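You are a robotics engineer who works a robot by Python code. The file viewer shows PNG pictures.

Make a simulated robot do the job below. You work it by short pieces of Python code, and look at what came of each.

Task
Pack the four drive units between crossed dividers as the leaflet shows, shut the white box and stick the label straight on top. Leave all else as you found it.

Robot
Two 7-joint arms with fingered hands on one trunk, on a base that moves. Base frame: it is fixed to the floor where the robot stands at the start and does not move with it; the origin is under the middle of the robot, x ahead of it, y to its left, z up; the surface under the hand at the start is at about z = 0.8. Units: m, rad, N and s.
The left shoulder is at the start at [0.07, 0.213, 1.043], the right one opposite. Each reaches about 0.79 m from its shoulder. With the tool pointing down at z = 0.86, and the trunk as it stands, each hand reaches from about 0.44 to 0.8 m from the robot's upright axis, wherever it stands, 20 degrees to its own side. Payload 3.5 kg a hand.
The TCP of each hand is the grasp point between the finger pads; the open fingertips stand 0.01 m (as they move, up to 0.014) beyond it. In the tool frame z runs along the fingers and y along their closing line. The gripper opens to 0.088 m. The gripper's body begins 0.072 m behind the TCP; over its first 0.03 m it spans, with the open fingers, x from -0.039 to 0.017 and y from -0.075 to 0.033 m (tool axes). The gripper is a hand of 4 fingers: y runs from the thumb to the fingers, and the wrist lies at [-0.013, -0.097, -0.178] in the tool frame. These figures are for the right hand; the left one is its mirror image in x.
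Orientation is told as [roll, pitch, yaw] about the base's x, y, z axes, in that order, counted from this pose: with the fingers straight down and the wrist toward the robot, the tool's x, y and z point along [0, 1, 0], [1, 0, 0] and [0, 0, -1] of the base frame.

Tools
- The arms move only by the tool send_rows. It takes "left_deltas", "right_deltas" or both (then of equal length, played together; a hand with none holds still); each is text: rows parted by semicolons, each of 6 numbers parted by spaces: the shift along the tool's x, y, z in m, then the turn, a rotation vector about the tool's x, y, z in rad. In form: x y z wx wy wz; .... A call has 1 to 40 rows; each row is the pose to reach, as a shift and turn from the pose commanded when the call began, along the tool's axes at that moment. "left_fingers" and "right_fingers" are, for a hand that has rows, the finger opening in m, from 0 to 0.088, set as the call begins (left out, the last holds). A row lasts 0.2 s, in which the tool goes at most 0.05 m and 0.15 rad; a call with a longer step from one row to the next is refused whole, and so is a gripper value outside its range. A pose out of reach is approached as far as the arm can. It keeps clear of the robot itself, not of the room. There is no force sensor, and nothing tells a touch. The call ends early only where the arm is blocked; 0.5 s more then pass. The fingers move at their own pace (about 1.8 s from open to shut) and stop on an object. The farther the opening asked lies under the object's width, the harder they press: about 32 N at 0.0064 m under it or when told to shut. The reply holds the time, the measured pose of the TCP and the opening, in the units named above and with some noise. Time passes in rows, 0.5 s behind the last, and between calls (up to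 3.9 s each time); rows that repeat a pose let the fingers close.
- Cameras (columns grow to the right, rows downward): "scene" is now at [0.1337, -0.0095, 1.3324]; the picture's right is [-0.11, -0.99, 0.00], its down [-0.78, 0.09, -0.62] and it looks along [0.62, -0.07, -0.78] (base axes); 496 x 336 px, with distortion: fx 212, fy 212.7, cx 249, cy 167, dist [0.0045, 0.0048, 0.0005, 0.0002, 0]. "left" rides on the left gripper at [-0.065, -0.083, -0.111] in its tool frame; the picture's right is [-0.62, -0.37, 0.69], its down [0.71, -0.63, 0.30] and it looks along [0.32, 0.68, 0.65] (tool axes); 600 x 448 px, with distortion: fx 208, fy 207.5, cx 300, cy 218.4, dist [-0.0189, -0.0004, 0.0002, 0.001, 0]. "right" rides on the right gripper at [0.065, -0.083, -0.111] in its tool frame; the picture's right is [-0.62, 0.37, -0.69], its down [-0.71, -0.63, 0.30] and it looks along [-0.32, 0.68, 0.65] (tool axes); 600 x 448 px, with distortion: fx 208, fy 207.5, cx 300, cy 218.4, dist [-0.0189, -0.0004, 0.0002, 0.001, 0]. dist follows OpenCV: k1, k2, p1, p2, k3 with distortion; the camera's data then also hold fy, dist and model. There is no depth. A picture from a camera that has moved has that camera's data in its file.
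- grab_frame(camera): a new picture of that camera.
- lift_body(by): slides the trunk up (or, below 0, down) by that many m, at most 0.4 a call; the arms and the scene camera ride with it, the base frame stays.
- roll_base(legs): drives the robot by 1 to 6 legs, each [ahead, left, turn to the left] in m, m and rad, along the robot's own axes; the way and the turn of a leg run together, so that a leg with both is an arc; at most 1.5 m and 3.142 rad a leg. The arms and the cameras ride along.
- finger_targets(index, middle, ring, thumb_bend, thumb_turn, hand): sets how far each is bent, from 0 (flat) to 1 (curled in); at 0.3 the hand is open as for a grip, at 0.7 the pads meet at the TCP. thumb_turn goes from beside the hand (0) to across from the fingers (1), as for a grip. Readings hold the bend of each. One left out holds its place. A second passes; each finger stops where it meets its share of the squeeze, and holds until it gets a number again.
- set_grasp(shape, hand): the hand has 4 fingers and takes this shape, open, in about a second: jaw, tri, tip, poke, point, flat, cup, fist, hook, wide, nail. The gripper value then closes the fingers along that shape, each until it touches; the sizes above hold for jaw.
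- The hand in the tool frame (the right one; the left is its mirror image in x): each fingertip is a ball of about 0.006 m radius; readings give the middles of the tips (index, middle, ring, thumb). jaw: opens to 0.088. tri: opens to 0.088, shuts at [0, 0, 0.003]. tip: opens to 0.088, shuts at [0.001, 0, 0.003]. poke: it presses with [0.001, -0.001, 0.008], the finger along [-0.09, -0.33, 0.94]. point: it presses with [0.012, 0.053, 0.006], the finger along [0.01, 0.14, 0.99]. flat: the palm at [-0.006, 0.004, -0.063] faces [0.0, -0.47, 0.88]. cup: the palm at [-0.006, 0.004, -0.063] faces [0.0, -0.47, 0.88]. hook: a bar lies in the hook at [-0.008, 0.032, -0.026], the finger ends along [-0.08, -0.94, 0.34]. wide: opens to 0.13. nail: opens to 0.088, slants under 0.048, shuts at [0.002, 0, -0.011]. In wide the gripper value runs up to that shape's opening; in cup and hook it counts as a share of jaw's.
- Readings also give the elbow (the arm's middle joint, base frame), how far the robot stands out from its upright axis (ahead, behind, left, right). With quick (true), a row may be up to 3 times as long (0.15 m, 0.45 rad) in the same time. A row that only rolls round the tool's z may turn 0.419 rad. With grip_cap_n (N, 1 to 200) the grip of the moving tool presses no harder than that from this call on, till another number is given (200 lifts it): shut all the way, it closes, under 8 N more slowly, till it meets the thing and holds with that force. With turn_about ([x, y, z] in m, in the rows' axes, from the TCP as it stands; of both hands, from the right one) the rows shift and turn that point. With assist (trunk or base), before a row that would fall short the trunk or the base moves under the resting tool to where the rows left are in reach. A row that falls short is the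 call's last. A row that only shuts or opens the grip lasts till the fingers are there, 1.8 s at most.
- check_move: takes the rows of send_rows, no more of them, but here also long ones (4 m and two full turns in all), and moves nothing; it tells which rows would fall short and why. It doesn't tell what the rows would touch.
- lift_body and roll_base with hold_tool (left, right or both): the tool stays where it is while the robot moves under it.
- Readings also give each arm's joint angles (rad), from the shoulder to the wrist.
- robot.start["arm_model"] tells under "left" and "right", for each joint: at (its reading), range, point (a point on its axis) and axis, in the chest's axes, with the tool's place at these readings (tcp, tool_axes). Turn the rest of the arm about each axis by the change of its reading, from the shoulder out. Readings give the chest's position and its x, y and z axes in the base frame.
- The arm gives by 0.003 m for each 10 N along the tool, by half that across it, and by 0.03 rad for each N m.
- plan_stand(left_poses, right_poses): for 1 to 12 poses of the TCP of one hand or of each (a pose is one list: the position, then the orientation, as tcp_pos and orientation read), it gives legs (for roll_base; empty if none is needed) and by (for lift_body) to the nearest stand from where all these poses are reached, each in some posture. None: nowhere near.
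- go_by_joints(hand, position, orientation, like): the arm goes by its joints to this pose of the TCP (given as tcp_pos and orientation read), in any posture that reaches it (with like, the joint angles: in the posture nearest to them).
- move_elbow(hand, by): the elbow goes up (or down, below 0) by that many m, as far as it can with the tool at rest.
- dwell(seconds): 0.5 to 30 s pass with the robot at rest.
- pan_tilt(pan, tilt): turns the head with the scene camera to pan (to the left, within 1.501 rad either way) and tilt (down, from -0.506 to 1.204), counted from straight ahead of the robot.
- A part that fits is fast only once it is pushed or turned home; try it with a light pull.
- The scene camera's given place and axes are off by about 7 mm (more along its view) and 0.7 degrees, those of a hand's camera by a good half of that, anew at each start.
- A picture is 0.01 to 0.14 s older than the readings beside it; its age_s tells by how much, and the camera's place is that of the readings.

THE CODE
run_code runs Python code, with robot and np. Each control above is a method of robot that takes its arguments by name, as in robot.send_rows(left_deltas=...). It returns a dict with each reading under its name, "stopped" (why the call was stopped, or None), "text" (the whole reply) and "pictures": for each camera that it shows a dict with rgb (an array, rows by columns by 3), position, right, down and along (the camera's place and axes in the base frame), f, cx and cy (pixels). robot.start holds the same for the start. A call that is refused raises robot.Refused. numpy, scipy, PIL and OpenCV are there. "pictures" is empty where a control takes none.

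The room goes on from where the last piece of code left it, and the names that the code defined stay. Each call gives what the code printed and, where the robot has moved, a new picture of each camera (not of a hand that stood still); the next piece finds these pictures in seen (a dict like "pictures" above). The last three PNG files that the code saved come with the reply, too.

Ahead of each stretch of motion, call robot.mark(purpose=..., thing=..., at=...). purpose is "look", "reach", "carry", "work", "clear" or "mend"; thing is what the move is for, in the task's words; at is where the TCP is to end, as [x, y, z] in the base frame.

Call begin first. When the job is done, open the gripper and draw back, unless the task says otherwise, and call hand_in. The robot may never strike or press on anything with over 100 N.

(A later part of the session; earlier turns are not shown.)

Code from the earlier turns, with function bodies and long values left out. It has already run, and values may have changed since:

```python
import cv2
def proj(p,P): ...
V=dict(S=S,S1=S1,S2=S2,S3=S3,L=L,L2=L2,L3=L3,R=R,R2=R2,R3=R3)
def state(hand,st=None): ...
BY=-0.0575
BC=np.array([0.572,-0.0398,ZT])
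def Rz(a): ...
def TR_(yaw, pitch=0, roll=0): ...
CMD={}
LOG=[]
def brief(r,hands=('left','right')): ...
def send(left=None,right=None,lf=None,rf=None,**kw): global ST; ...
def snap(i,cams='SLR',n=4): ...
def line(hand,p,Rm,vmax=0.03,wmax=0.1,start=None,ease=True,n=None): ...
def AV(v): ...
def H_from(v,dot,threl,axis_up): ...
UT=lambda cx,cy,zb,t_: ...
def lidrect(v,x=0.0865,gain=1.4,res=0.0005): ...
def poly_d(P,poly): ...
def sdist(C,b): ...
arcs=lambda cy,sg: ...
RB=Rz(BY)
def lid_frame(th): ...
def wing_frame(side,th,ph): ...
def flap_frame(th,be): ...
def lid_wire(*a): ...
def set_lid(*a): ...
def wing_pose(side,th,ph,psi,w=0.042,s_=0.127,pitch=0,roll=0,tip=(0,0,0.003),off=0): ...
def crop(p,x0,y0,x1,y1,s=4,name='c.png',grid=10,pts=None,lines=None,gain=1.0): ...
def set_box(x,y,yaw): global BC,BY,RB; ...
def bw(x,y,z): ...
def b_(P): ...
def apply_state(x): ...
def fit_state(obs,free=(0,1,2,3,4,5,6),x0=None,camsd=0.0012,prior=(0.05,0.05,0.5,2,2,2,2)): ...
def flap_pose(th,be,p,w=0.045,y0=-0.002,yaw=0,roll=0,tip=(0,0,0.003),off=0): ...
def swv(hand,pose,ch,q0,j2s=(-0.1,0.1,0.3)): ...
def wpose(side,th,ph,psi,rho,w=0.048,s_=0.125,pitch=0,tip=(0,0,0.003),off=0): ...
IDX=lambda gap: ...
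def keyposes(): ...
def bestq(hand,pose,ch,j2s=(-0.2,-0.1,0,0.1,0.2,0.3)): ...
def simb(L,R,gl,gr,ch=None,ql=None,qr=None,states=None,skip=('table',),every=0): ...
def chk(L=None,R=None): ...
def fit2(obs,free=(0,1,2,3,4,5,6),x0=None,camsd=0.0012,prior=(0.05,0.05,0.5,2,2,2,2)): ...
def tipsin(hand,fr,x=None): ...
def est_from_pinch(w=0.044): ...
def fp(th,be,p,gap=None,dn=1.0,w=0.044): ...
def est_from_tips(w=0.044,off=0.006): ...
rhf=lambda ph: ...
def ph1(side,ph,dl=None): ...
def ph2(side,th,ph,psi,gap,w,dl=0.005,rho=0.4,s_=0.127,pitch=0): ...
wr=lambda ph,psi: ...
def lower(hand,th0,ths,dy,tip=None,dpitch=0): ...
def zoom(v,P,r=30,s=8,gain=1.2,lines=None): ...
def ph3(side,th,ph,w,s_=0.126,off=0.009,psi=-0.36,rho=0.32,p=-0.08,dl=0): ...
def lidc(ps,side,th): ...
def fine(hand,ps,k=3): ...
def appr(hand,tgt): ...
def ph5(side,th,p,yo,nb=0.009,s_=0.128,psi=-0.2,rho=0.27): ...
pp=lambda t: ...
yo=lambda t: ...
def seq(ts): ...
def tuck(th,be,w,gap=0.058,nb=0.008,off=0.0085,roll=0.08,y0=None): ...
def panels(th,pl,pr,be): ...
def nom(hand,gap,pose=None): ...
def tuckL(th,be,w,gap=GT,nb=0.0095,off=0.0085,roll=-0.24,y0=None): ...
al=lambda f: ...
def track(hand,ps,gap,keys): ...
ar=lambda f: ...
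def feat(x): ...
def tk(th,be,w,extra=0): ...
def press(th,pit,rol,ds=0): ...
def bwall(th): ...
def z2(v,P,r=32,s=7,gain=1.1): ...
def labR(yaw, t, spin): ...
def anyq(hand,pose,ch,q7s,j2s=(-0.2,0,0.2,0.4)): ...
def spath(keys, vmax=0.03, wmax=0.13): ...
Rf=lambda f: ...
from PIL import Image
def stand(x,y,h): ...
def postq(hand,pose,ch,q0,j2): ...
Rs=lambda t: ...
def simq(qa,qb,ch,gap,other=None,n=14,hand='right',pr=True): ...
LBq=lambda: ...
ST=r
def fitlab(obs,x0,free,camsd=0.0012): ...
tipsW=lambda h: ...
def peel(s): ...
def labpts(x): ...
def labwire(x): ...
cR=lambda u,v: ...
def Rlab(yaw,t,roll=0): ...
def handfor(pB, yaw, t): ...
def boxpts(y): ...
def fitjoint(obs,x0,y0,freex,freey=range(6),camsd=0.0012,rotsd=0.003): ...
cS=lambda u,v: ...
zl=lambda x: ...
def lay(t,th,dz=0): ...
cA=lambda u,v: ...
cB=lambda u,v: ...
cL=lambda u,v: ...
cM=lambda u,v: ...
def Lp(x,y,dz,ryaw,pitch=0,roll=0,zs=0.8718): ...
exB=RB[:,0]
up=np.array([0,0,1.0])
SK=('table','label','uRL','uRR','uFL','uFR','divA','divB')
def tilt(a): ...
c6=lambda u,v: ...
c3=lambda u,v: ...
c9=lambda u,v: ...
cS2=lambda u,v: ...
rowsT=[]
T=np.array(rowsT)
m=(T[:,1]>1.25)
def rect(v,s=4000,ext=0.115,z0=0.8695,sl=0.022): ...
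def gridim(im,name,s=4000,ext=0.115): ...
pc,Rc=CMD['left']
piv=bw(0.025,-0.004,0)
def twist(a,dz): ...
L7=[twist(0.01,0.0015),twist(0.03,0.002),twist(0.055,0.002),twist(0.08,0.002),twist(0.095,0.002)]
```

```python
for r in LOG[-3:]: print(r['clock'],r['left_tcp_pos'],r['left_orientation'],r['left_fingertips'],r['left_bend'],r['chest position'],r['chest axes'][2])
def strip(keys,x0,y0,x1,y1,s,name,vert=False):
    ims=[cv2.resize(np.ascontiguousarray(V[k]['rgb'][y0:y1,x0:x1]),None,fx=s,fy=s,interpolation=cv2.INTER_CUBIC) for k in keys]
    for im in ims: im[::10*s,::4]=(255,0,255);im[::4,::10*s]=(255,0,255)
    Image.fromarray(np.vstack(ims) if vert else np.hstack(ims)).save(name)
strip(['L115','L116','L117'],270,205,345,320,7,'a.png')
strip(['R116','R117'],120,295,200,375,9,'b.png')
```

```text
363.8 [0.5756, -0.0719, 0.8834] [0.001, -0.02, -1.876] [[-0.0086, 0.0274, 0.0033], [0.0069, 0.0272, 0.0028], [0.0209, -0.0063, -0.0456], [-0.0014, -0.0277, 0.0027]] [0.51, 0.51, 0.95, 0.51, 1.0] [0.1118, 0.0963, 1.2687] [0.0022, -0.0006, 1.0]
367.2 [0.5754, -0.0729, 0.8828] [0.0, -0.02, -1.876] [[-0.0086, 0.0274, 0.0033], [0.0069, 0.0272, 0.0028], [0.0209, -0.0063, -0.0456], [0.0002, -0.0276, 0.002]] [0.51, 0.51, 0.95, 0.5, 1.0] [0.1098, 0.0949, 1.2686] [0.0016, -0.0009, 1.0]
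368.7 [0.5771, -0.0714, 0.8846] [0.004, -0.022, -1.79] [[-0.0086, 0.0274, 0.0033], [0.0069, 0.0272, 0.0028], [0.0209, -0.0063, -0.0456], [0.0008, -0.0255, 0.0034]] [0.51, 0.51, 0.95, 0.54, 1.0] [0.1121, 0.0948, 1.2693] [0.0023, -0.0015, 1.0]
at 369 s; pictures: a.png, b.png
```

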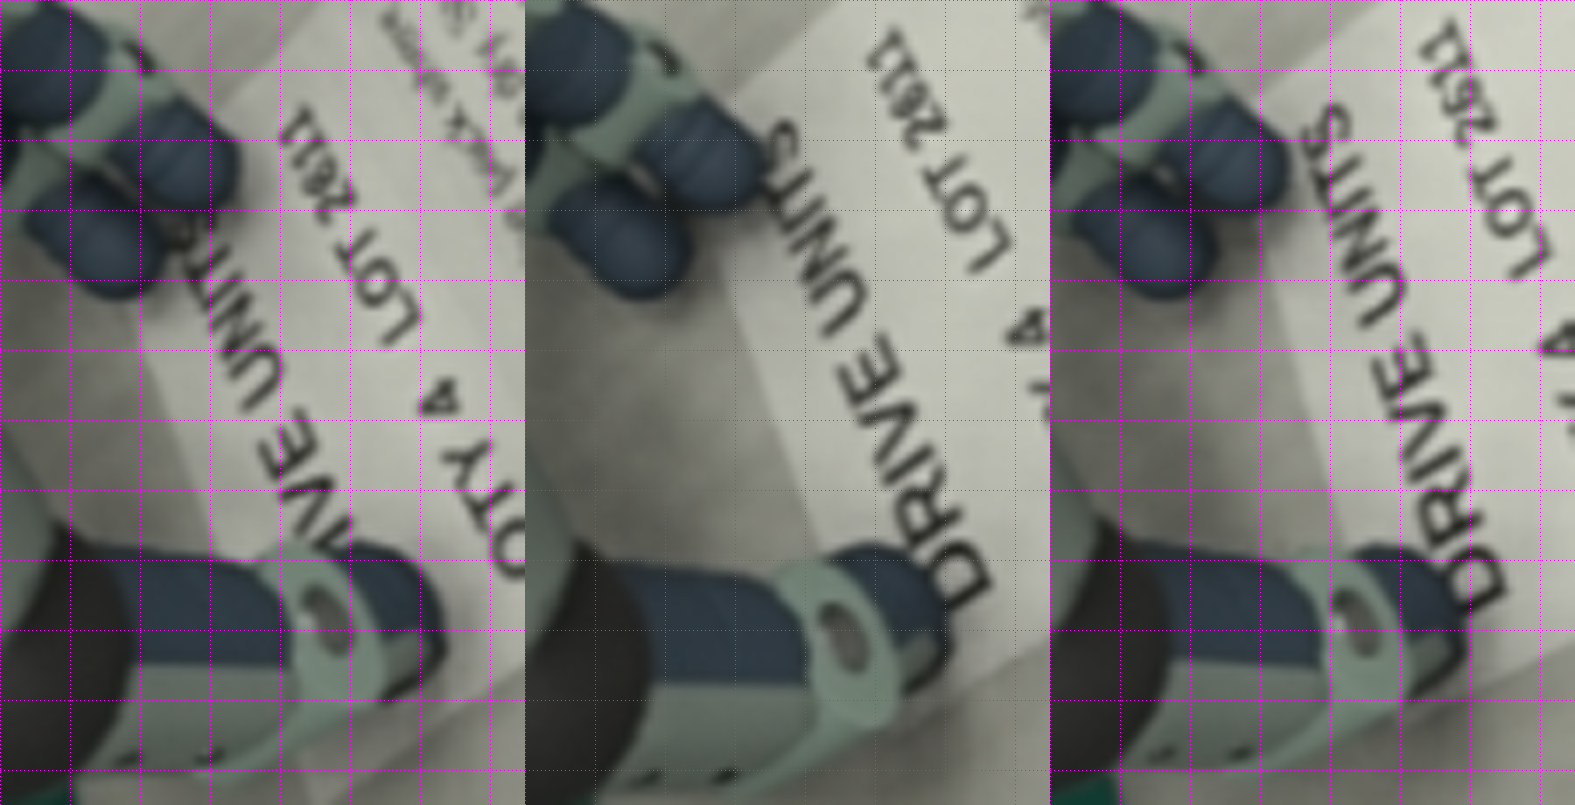

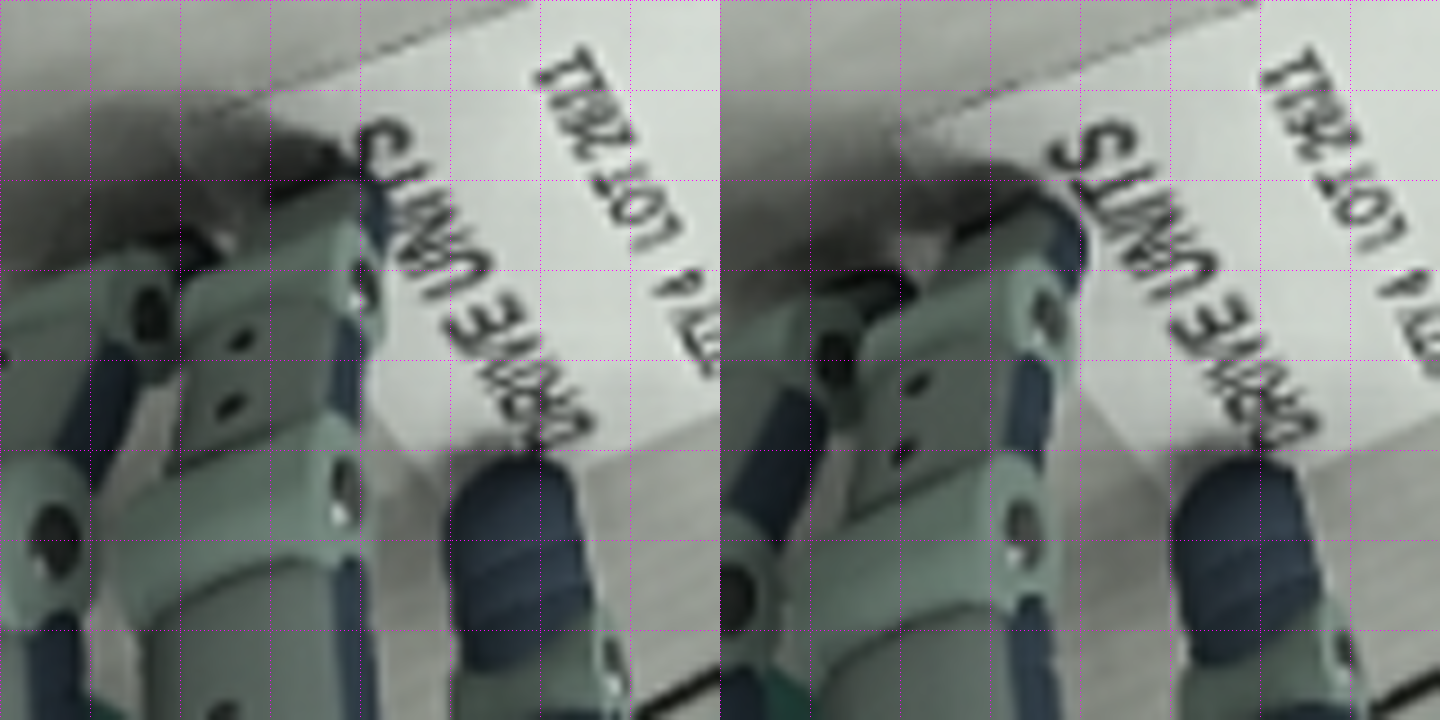

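```python
pc,Rc=CMD['left']
L8=[(pc+up*0.005,Rc),(pc+up*0.010+exB*0.001,Rz(-0.03)@Rc)]
robot.mark(purpose='mend',thing='label',at=[float(v) for v in L8[-1][0]])
send(L8,None)
print(ST['left_fingertips'],ST['chest axes'][2])
snap(118,'SLR',3)
for v,nm in(('R118','a.png'),('L118','b.png')): gridim(rect(v,z0=0.8715),nm)
```

```text
t 370.3 stopped None chest [0.1128, 0.0957, 1.2683]
left [0.5774, -0.0703, 0.8894] [-0.001, -0.024, -1.811] gap 0.0424 q [1.653, -0.208, 0.459, 1.086, -0.257, -0.487, -1.347] elbow [0.4779, 0.1988, 1.2683]
 err left [ 0.0002 -0.0007 -0.0009] [ 0.001  0.001 -0.002]
[[-0.0086, 0.0274, 0.0033], [0.0069, 0.0272, 0.0028], [0.0209, -0.0063, -0.0456], [-0.0006, -0.0277, 0.0025]] [0.0034, -0.0014, 1.0]
at 370 s; pictures: scene, left, a.png, b.png
```

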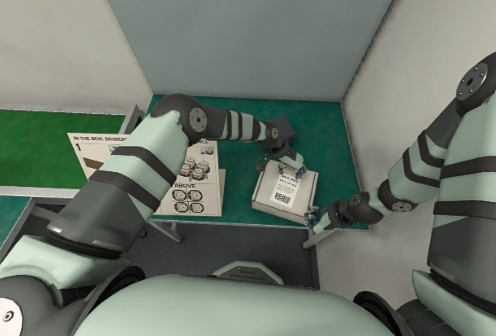

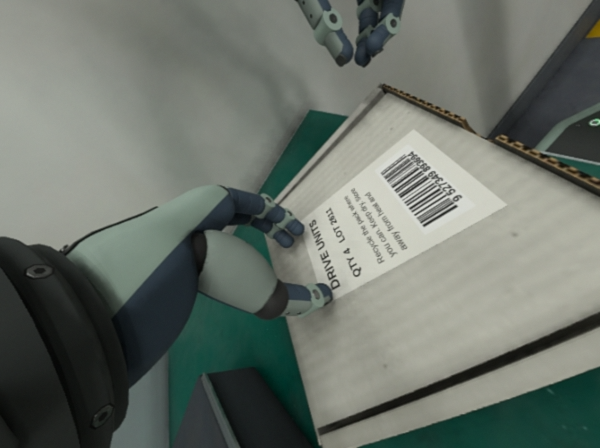

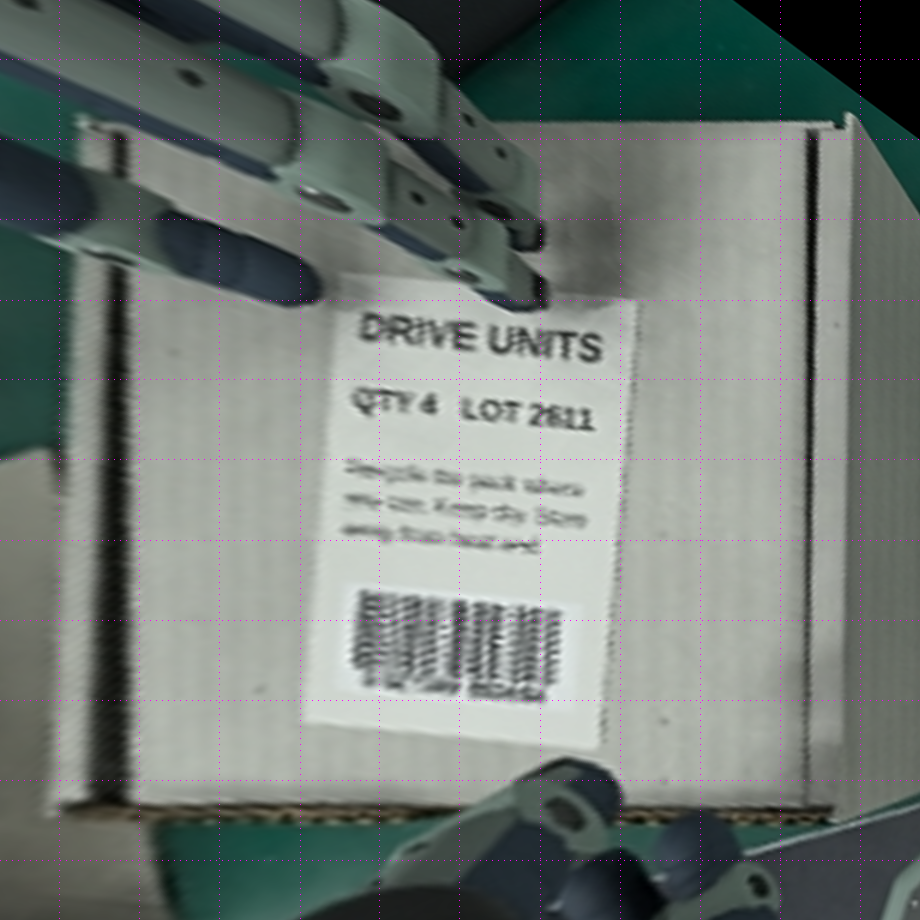

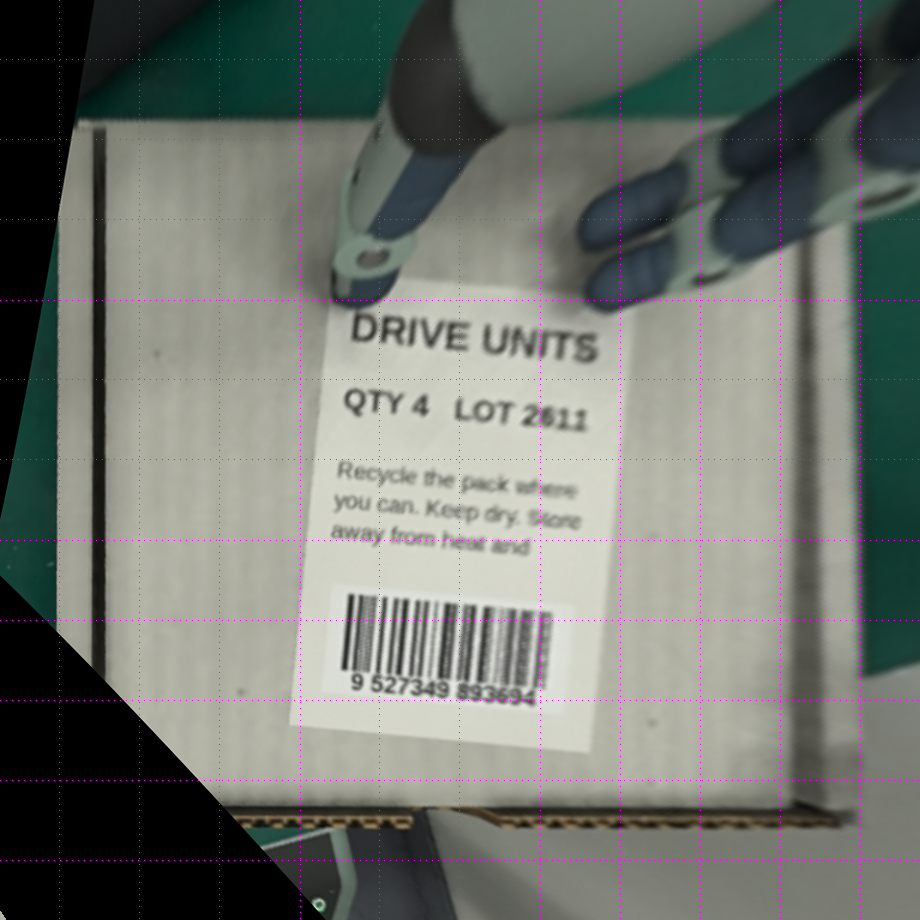

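```python
def Lq(x,y,z,ryaw,pitch=0,roll=0):
    p=bw(x,y,0);p[2]=z;return (p,TR_(BY+ryaw,pitch,roll))
H=(0.044,-0.005);RY2=-1.66
L9=line('left',*Lq(*H,0.889,RY2),n=6)+[Lq(*H,0.889,RY2)]+[Lq(*H,z,RY2) for z in(0.886,0.883,0.8805,0.879)]
simb(L9,[CMD['right']],0.088,0.007,skip=SK)
if chk(L9,None).startswith('every'):
    robot.mark(purpose='mend',thing='label',at=[float(v) for v in L9[-1][0]])
    send(L9,None,lf=0.088,grip_cap_n=30)
    print([np.r_[b_(T)[:2],T[2]].round(4).tolist() for T in tipsW('left')],ST['left_fingertips'],ST['left_bend'],ST['chest axes'][2])
    snap(119,'SLR',3)
    for v,nm in(('R119','a.png'),('L119','b.png')): gridim(rect(v,z0=0.8705),nm)
```

```text
left {'lid': (-0.0054, 7, 10), 'wingR': (0.0281, 7, 10), 'bright': (0.03, 7, 10), 'bback': (0.0312, 21, 10), 'wingL': (0.0336, 21, 0)} margin 0.15
right {'bfront': (0.03, 0, 0), 'bright': (0.0301, 0, 10), 'lid': (0.0301, 0, 10), 'flap': (0.033, 0, 10), 'wingR': (0.0347, 0, 10)} margin 0.18
hands (0.104, (3, 21), 5) elbow y -0.207 [ 1.53 -0.24  0.52  0.86 -0.16 -0.72 -1.54] [ 2.09  0.17 -0.16  2.33 -0.47  0.18  2.59]
every row is in reach
left fingertips at the last pose, as now bent (base frame): [[0.562, -0.095, 0.876], [0.576, -0.101, 0.876], [0.602, -0.077, 0.925], [0.591, -0.048, 0.876]]
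t 372.8 stopped None chest [0.1127, 0.0965, 1.2682]
left [0.5809, -0.0734, 0.8825] [0.004, -0.008, -1.984] gap 0.0811 q [1.559, -0.264, 0.422, 0.867, -0.297, -0.695, -1.426] elbow [0.4716, 0.1825, 1.2369]
 err left [0.0008 0.0007 0.0035] [-0.009 -0.     0.001]
[[0.033, -0.0521, 0.88], [0.0474, -0.0535, 0.8799], [0.0658, 0.0007, 0.9281], [0.0485, 0.0462, 0.8809]] [[-0.0073, 0.0488, 0.0029], [0.0072, 0.0489, 0.003], [0.0209, -0.0063, -0.0456], [-0.0005, -0.0505, 0.0012]] [0.31, 0.31, 0.95, 0.35, 0.98] [0.0027, -0.0008, 1.0]
at 375 s; pictures: scene, left, a.png, b.png
```

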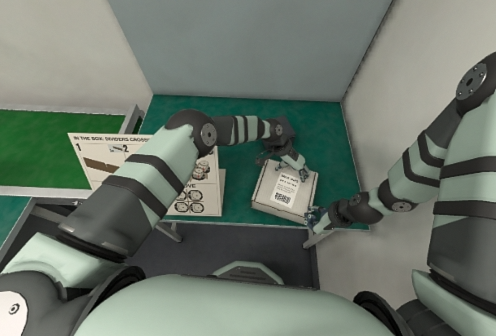

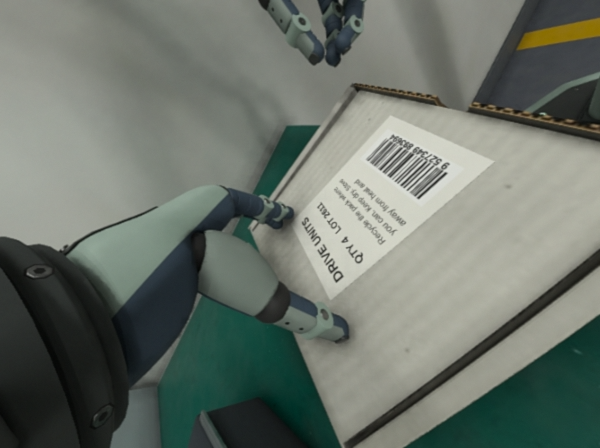

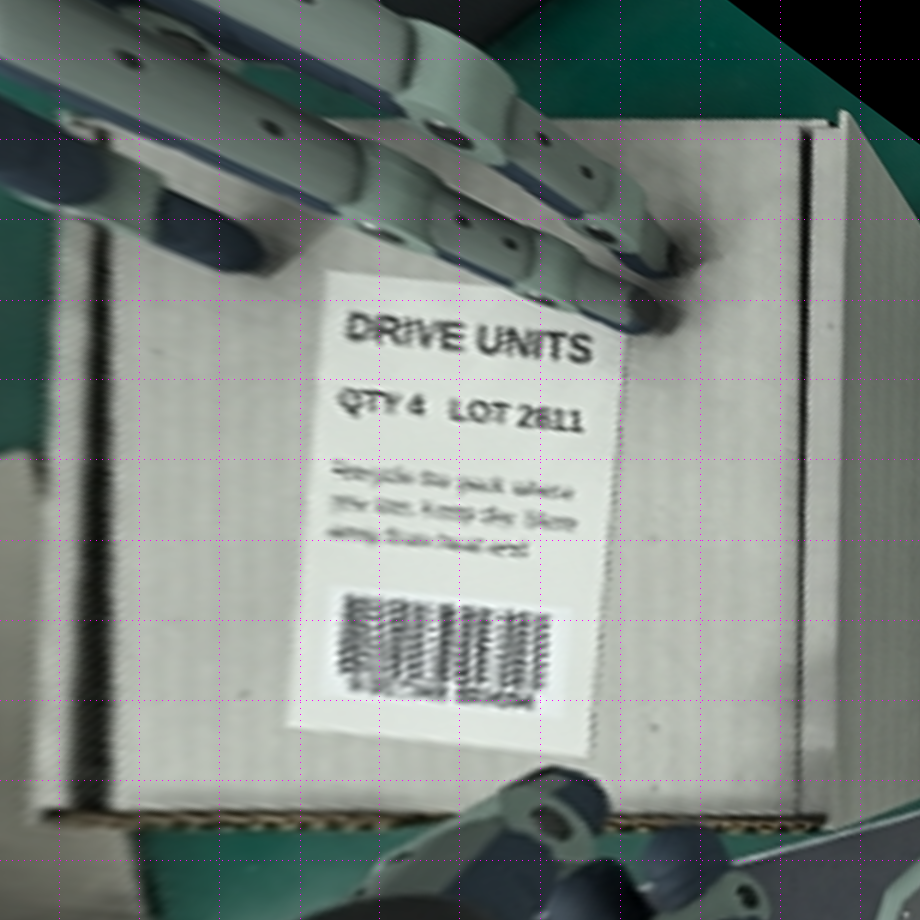

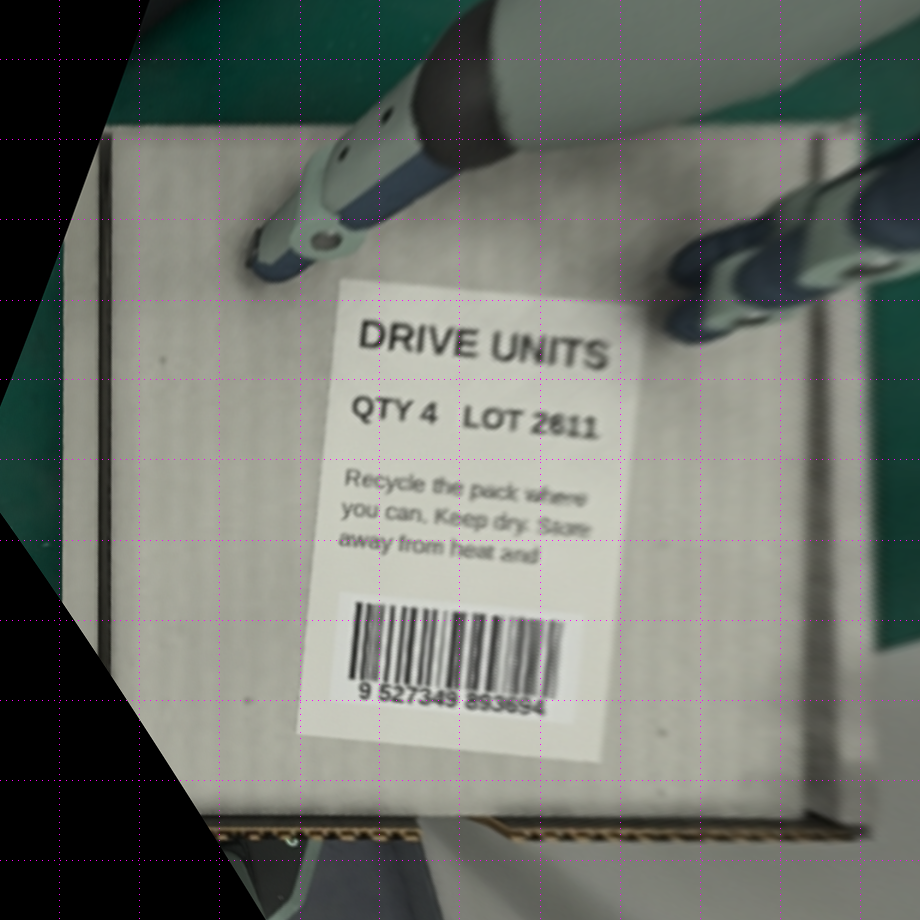

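```python
robot.mark(purpose='mend',thing='label',at=[float(v) for v in CMD['left'][0]])
r=robot.finger_targets(index=0.42,hand='left');ST=r;LOG.append(r);brief(r,['left'])
print([np.r_[b_(T)[:2],T[2]].round(4).tolist() for T in tipsW('left')],ST['left_fingertips'],ST['left_bend'],ST['chest axes'][2])
snap(120,'SLR',3)
for v,nm in(('R120','a.png'),('L120','b.png')): gridim(rect(v,z0=0.8705),nm)
```

```text
t 376.3 stopped None chest [0.113, 0.0963, 1.2681]
left [0.581, -0.0734, 0.8825] [0.003, -0.008, -1.983] gap 0.0817 q [1.56, -0.26, 0.424, 0.871, -0.298, -0.691, -1.428] elbow [0.4751, 0.1846, 1.2393]
[[0.0346, -0.0498, 0.88], [0.0483, -0.0545, 0.8806], [0.0659, 0.0007, 0.9281], [0.0486, 0.0463, 0.8809]] [[-0.006, 0.0464, 0.0029], [0.0081, 0.0499, 0.0023], [0.0209, -0.0063, -0.0456], [-0.0005, -0.0505, 0.0012]] [0.32, 0.3, 0.95, 0.35, 0.98] [0.0029, -0.0009, 1.0]
at 376 s; pictures: scene, a.png, b.png
```

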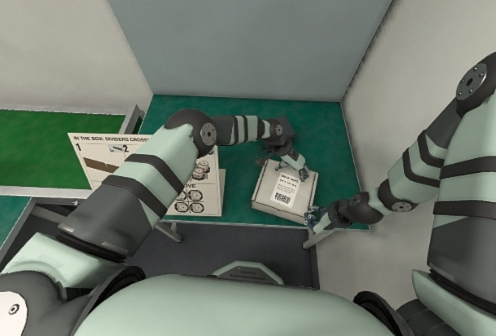

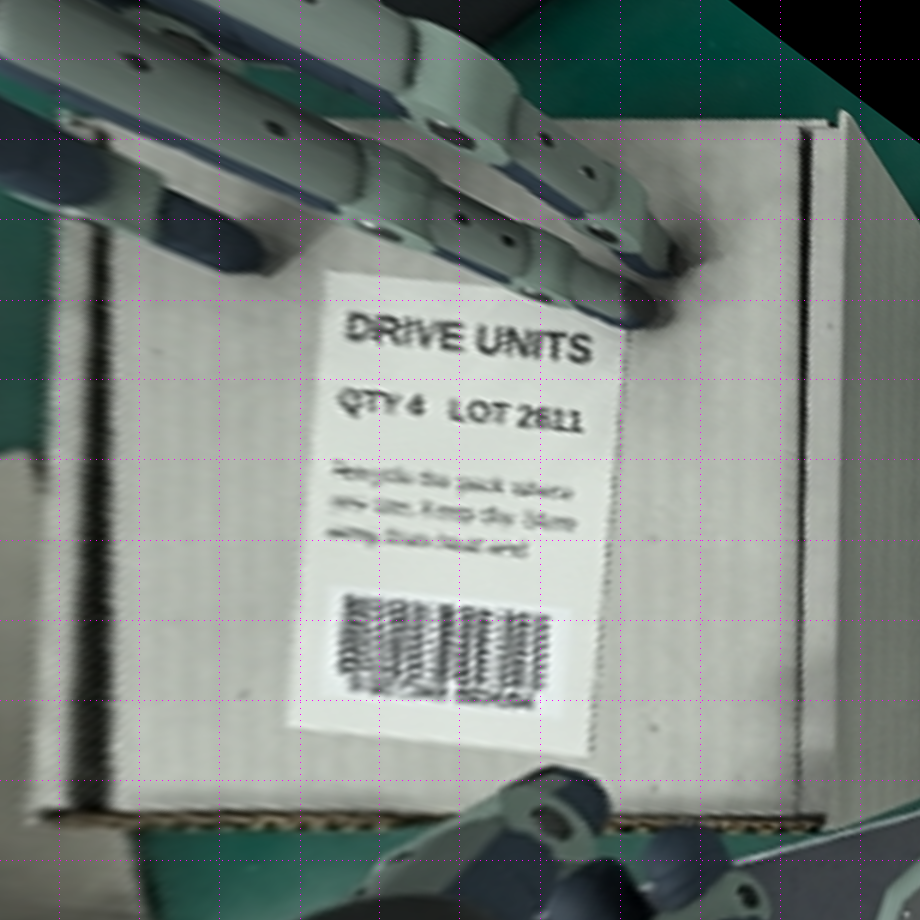

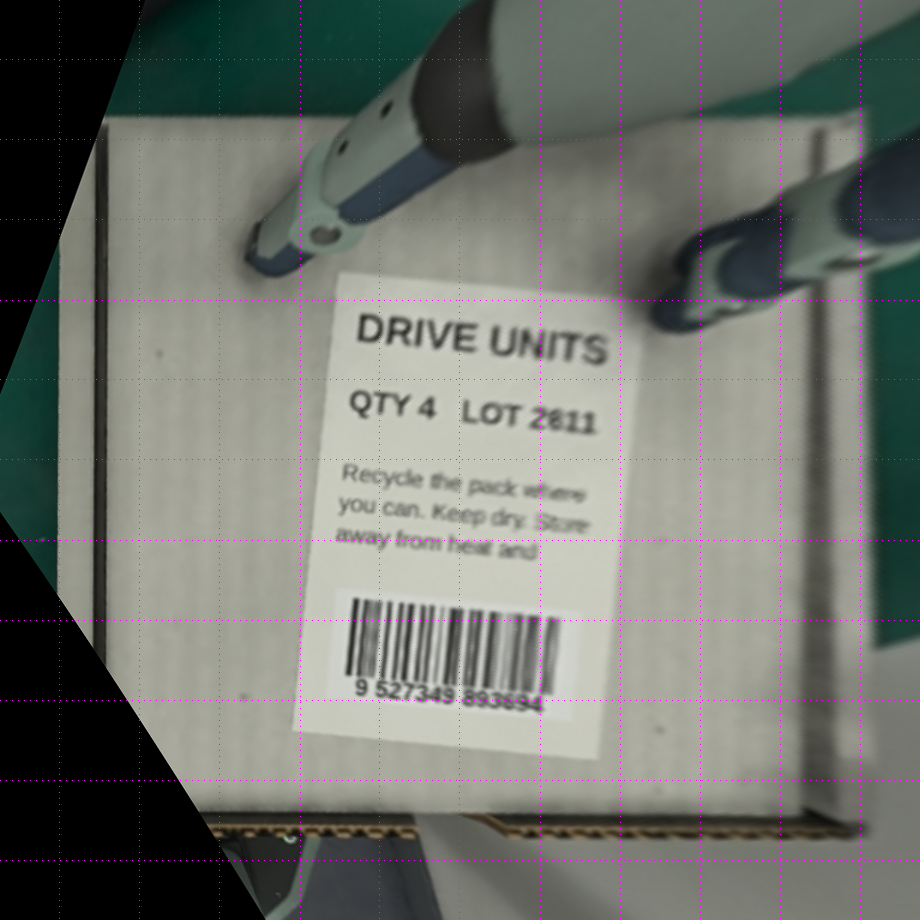

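```python
L10=[Lq(*H,0.8796,RY2,-0.011),Lq(*H,0.8802,RY2,-0.022),Lq(*H,0.8802,RY2,-0.022)]
send(L10,None)
print([np.r_[b_(T)[:2],T[2]].round(4).tolist() for T in tipsW('left')],ST['left_fingertips'],ST['left_bend'],ST['chest axes'][2])
snap(121,'SLR',3)
for v,nm in(('R121','a.png'),('L121','b.png')): gridim(rect(v,z0=0.8705),nm)
```

```text
t 377.0 stopped None chest [0.1115, 0.0949, 1.268]
left [0.5809, -0.074, 0.8821] [-0.001, -0.026, -1.983] gap 0.0818 q [1.546, -0.253, 0.431, 0.855, -0.307, -0.703, -1.429] elbow [0.474, 0.1887, 1.2351]
 err left [0.0008 0.0001 0.0019] [-0.003  0.003  0.001]
[[0.0347, -0.0504, 0.8804], [0.0475, -0.0551, 0.8808], [0.0662, 0.0009, 0.9275], [0.0493, 0.0462, 0.8799]] [[-0.006, 0.0464, 0.0029], [0.0072, 0.0499, 0.0026], [0.0209, -0.0063, -0.0456], [0.0001, -0.0511, 0.0009]] [0.32, 0.3, 0.95, 0.35, 0.97] [0.0032, -0.001, 1.0]
at 377 s; pictures: scene, a.png, b.png
```

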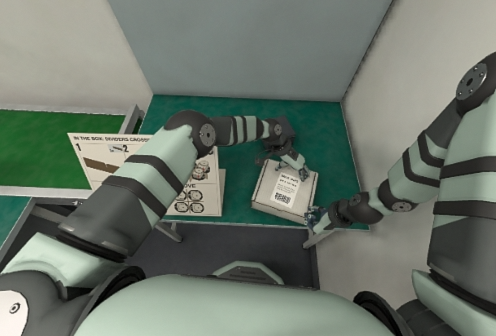

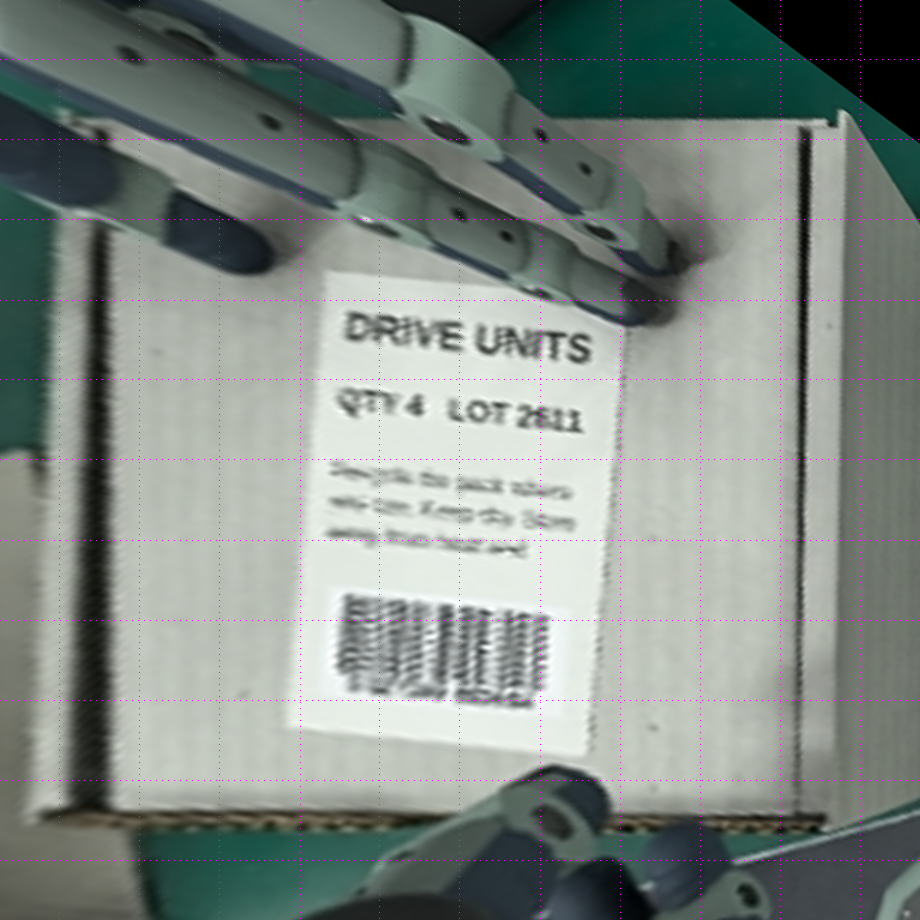

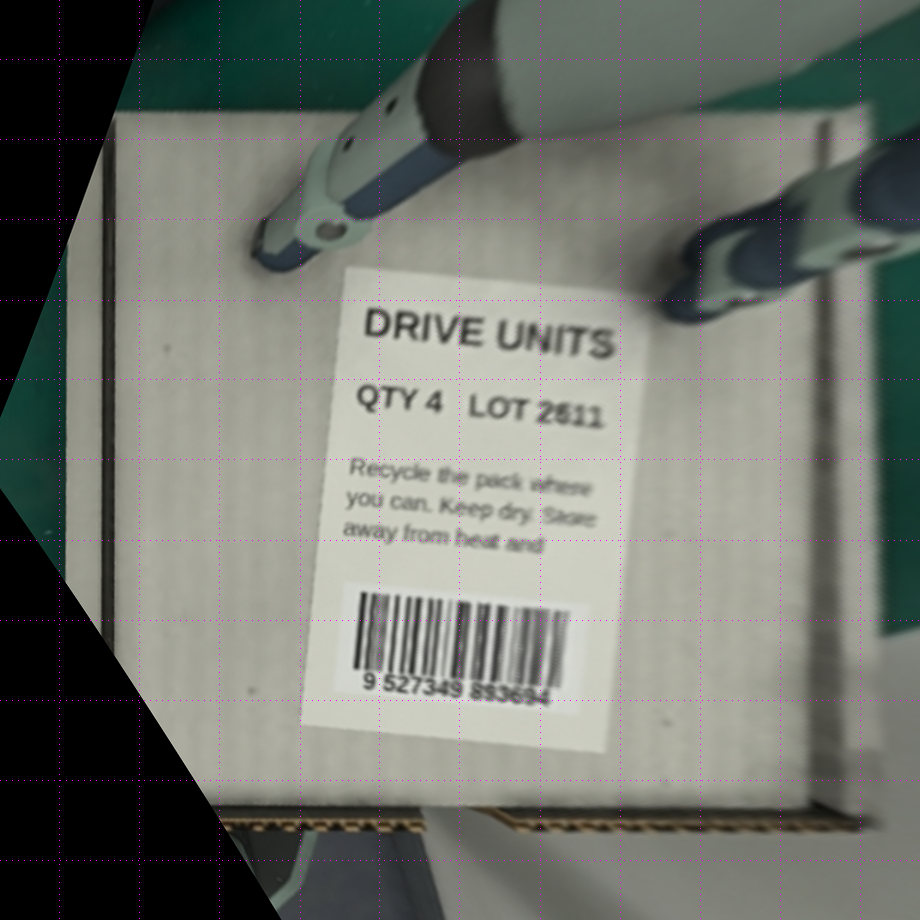

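```python
r=robot.finger_targets(index=0.42,hand='left');ST=r;LOG.append(r);brief(r,['left'])
print([np.r_[b_(T)[:2],T[2]].round(4).tolist() for T in tipsW('left')],ST['left_fingertips'],ST['left_bend'],ST['chest axes'][2])
print(r['text'][:200])
snap(122,'SLR',3)
for v,nm in(('R122','a.png'),('L122','b.png')): gridim(rect(v,z0=0.8705),nm)
```

```text
t 377.9 stopped None chest [0.1113, 0.0949, 1.2681]
left [0.5807, -0.074, 0.8821] [0.001, -0.026, -1.983] gap 0.0822 q [1.546, -0.253, 0.431, 0.857, -0.307, -0.702, -1.429] elbow [0.474, 0.1887, 1.2351]
[[0.0349, -0.0506, 0.8807], [0.0478, -0.0553, 0.88], [0.066, 0.0009, 0.9275], [0.0491, 0.0461, 0.8799]] [[-0.0056, 0.0465, 0.0026], [0.0077, 0.05, 0.0034], [0.0209, -0.0063, -0.0456], [0.0001, -0.0511, 0.0009]] [0.32, 0.3, 0.95, 0.35, 0.97] [0.003, -0.001, 1.0]
clock: 377.9
left_tcp_pos: [0.5807, -0.074, 0.8821]
left_orientation: [0.001, -0.026, -1.983]
left_finger_gap: 0.0822
left_shape: fingers
left_bend: [0.32, 0.3, 0.95, 0.35, 0.97]
left_fingertips: [[-0
at 378 s; pictures: scene, a.png, b.png
```

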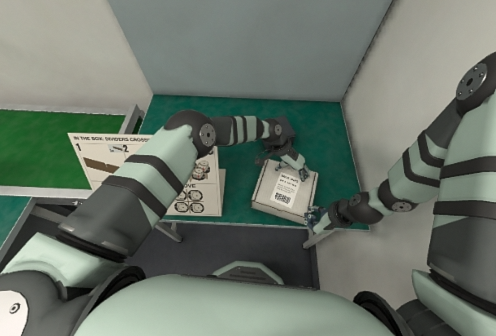

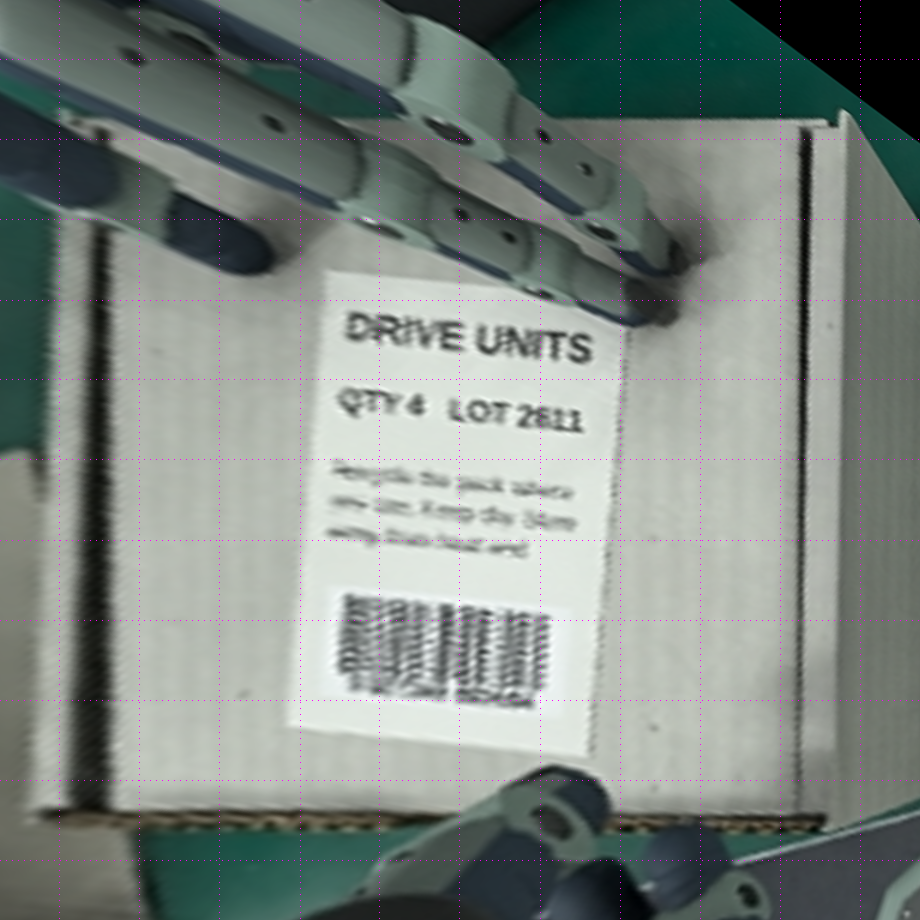

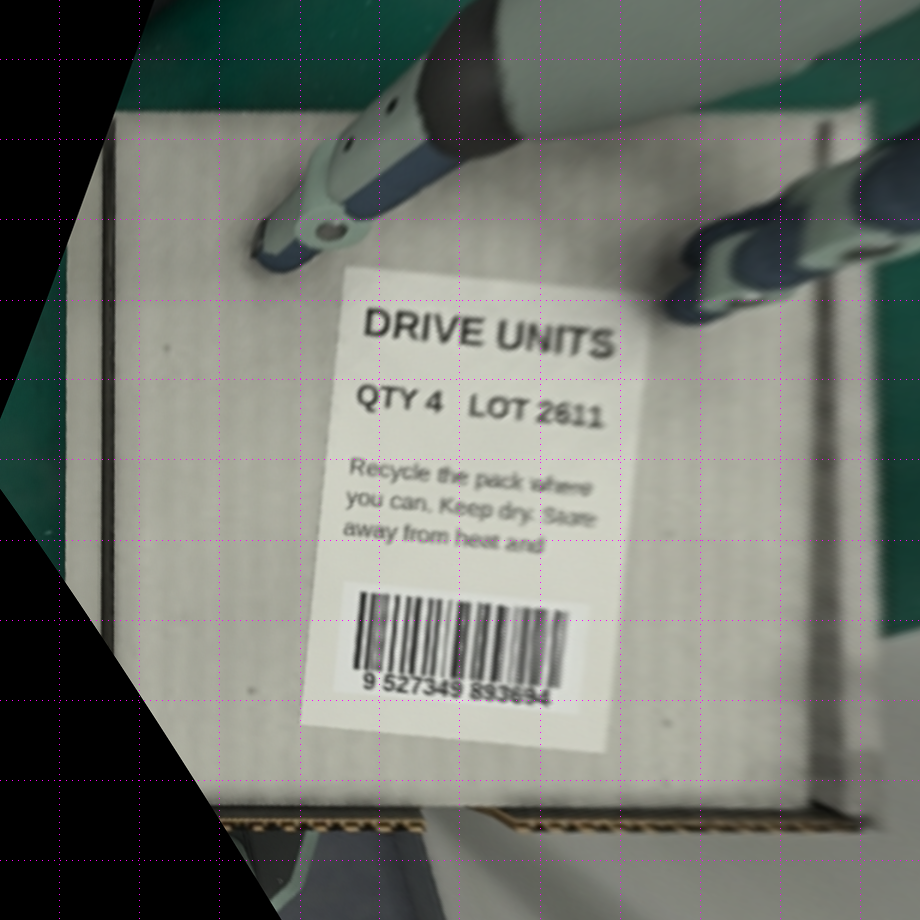

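```python
L11=[Lq(*H,0.8802+0.00105*t,RY2,-0.022-0.02*t) for t in(0.2,0.4,0.55,0.7,0.85,1.0)]
send(L11,None)
print([np.r_[b_(T)[:2],T[2]].round(4).tolist() for T in tipsW('left')],ST['left_fingertips'],ST['left_bend'],ST['chest axes'][2])
snap(123,'SLR',3)
for v,nm in(('R123','a.png'),('L123','b.png')): gridim(rect(v,z0=0.8705),nm)
```

```text
t 379.5 stopped None chest [0.1115, 0.0946, 1.2681]
left [0.5793, -0.0755, 0.8821] [-0.003, -0.045, -1.982] gap 0.0821 q [1.539, -0.241, 0.438, 0.857, -0.319, -0.707, -1.431] elbow [0.4715, 0.1863, 1.2328]
 err left [-0.0008 -0.0014  0.0009] [-0.002  0.004  0.002]
[[0.0341, -0.0525, 0.8812], [0.0476, -0.0577, 0.8814], [0.0654, -0.0001, 0.9273], [0.0482, 0.0442, 0.8789]] [[-0.0056, 0.0465, 0.003], [0.0083, 0.0505, 0.0029], [0.0209, -0.0063, -0.0456], [0.0001, -0.0511, 0.0009]] [0.33, 0.29, 0.95, 0.35, 0.97] [0.0032, -0.0013, 1.0]
at 379 s; pictures: scene, a.png, b.png
```

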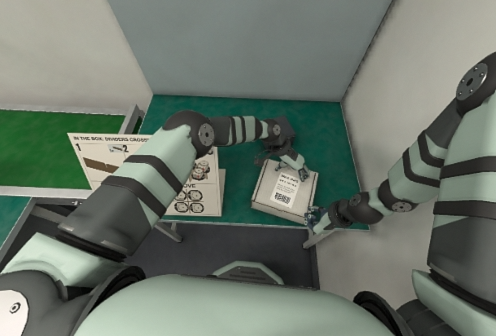

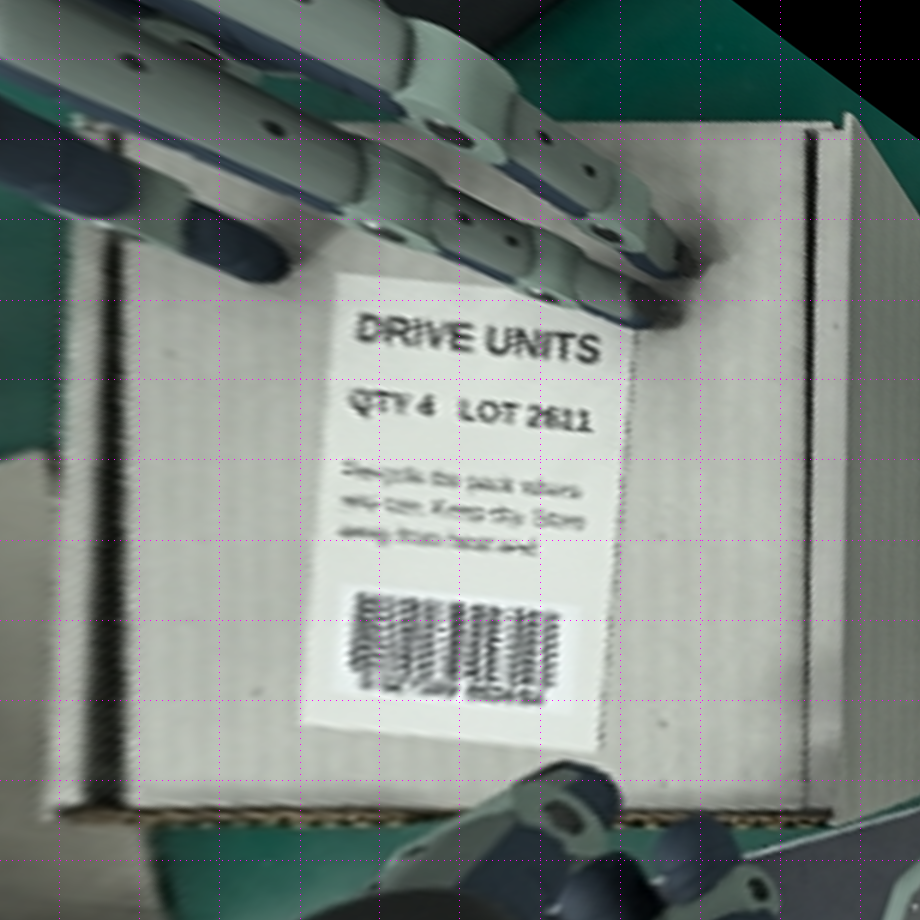

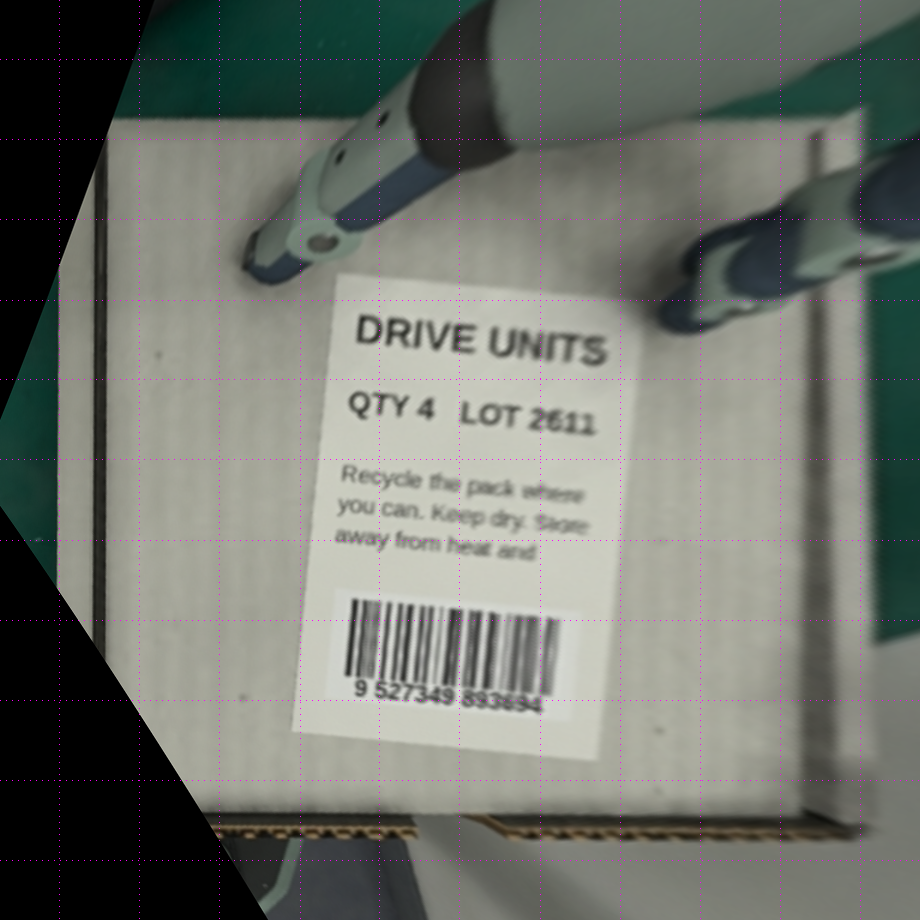

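```python
r=robot.finger_targets(index=0.42,hand='left');ST=r;LOG.append(r);brief(r,['left'])
print([np.r_[b_(T)[:2],T[2]].round(4).tolist() for T in tipsW('left')],ST['left_fingertips'],ST['left_bend'],ST['chest axes'][2])
snap(124,'SLR',3)
for v,nm in(('R124','a.png'),('L124','b.png')): gridim(rect(v,z0=0.8705),nm)
strip(['L119','L120','L122','L124'],250,185,310,250,6,'c.png')
```

```text
t 380.7 stopped None chest [0.1115, 0.0945, 1.268]
left [0.5791, -0.0754, 0.8819] [-0.003, -0.044, -1.984] gap 0.0765 q [1.539, -0.243, 0.438, 0.857, -0.319, -0.707, -1.431] elbow [0.4715, 0.1863, 1.2328]
[[0.0346, -0.0472, 0.8803], [0.0472, -0.0577, 0.8812], [0.0652, -0.0002, 0.9271], [0.0481, 0.0442, 0.8788]] [[-0.0052, 0.0411, 0.0034], [0.0083, 0.0505, 0.0029], [0.0209, -0.0063, -0.0456], [0.0001, -0.0511, 0.0009]] [0.38, 0.29, 0.95, 0.35, 0.97] [0.0032, -0.0014, 1.0]
at 381 s; pictures: scene, left, a.png, b.png, c.png
```

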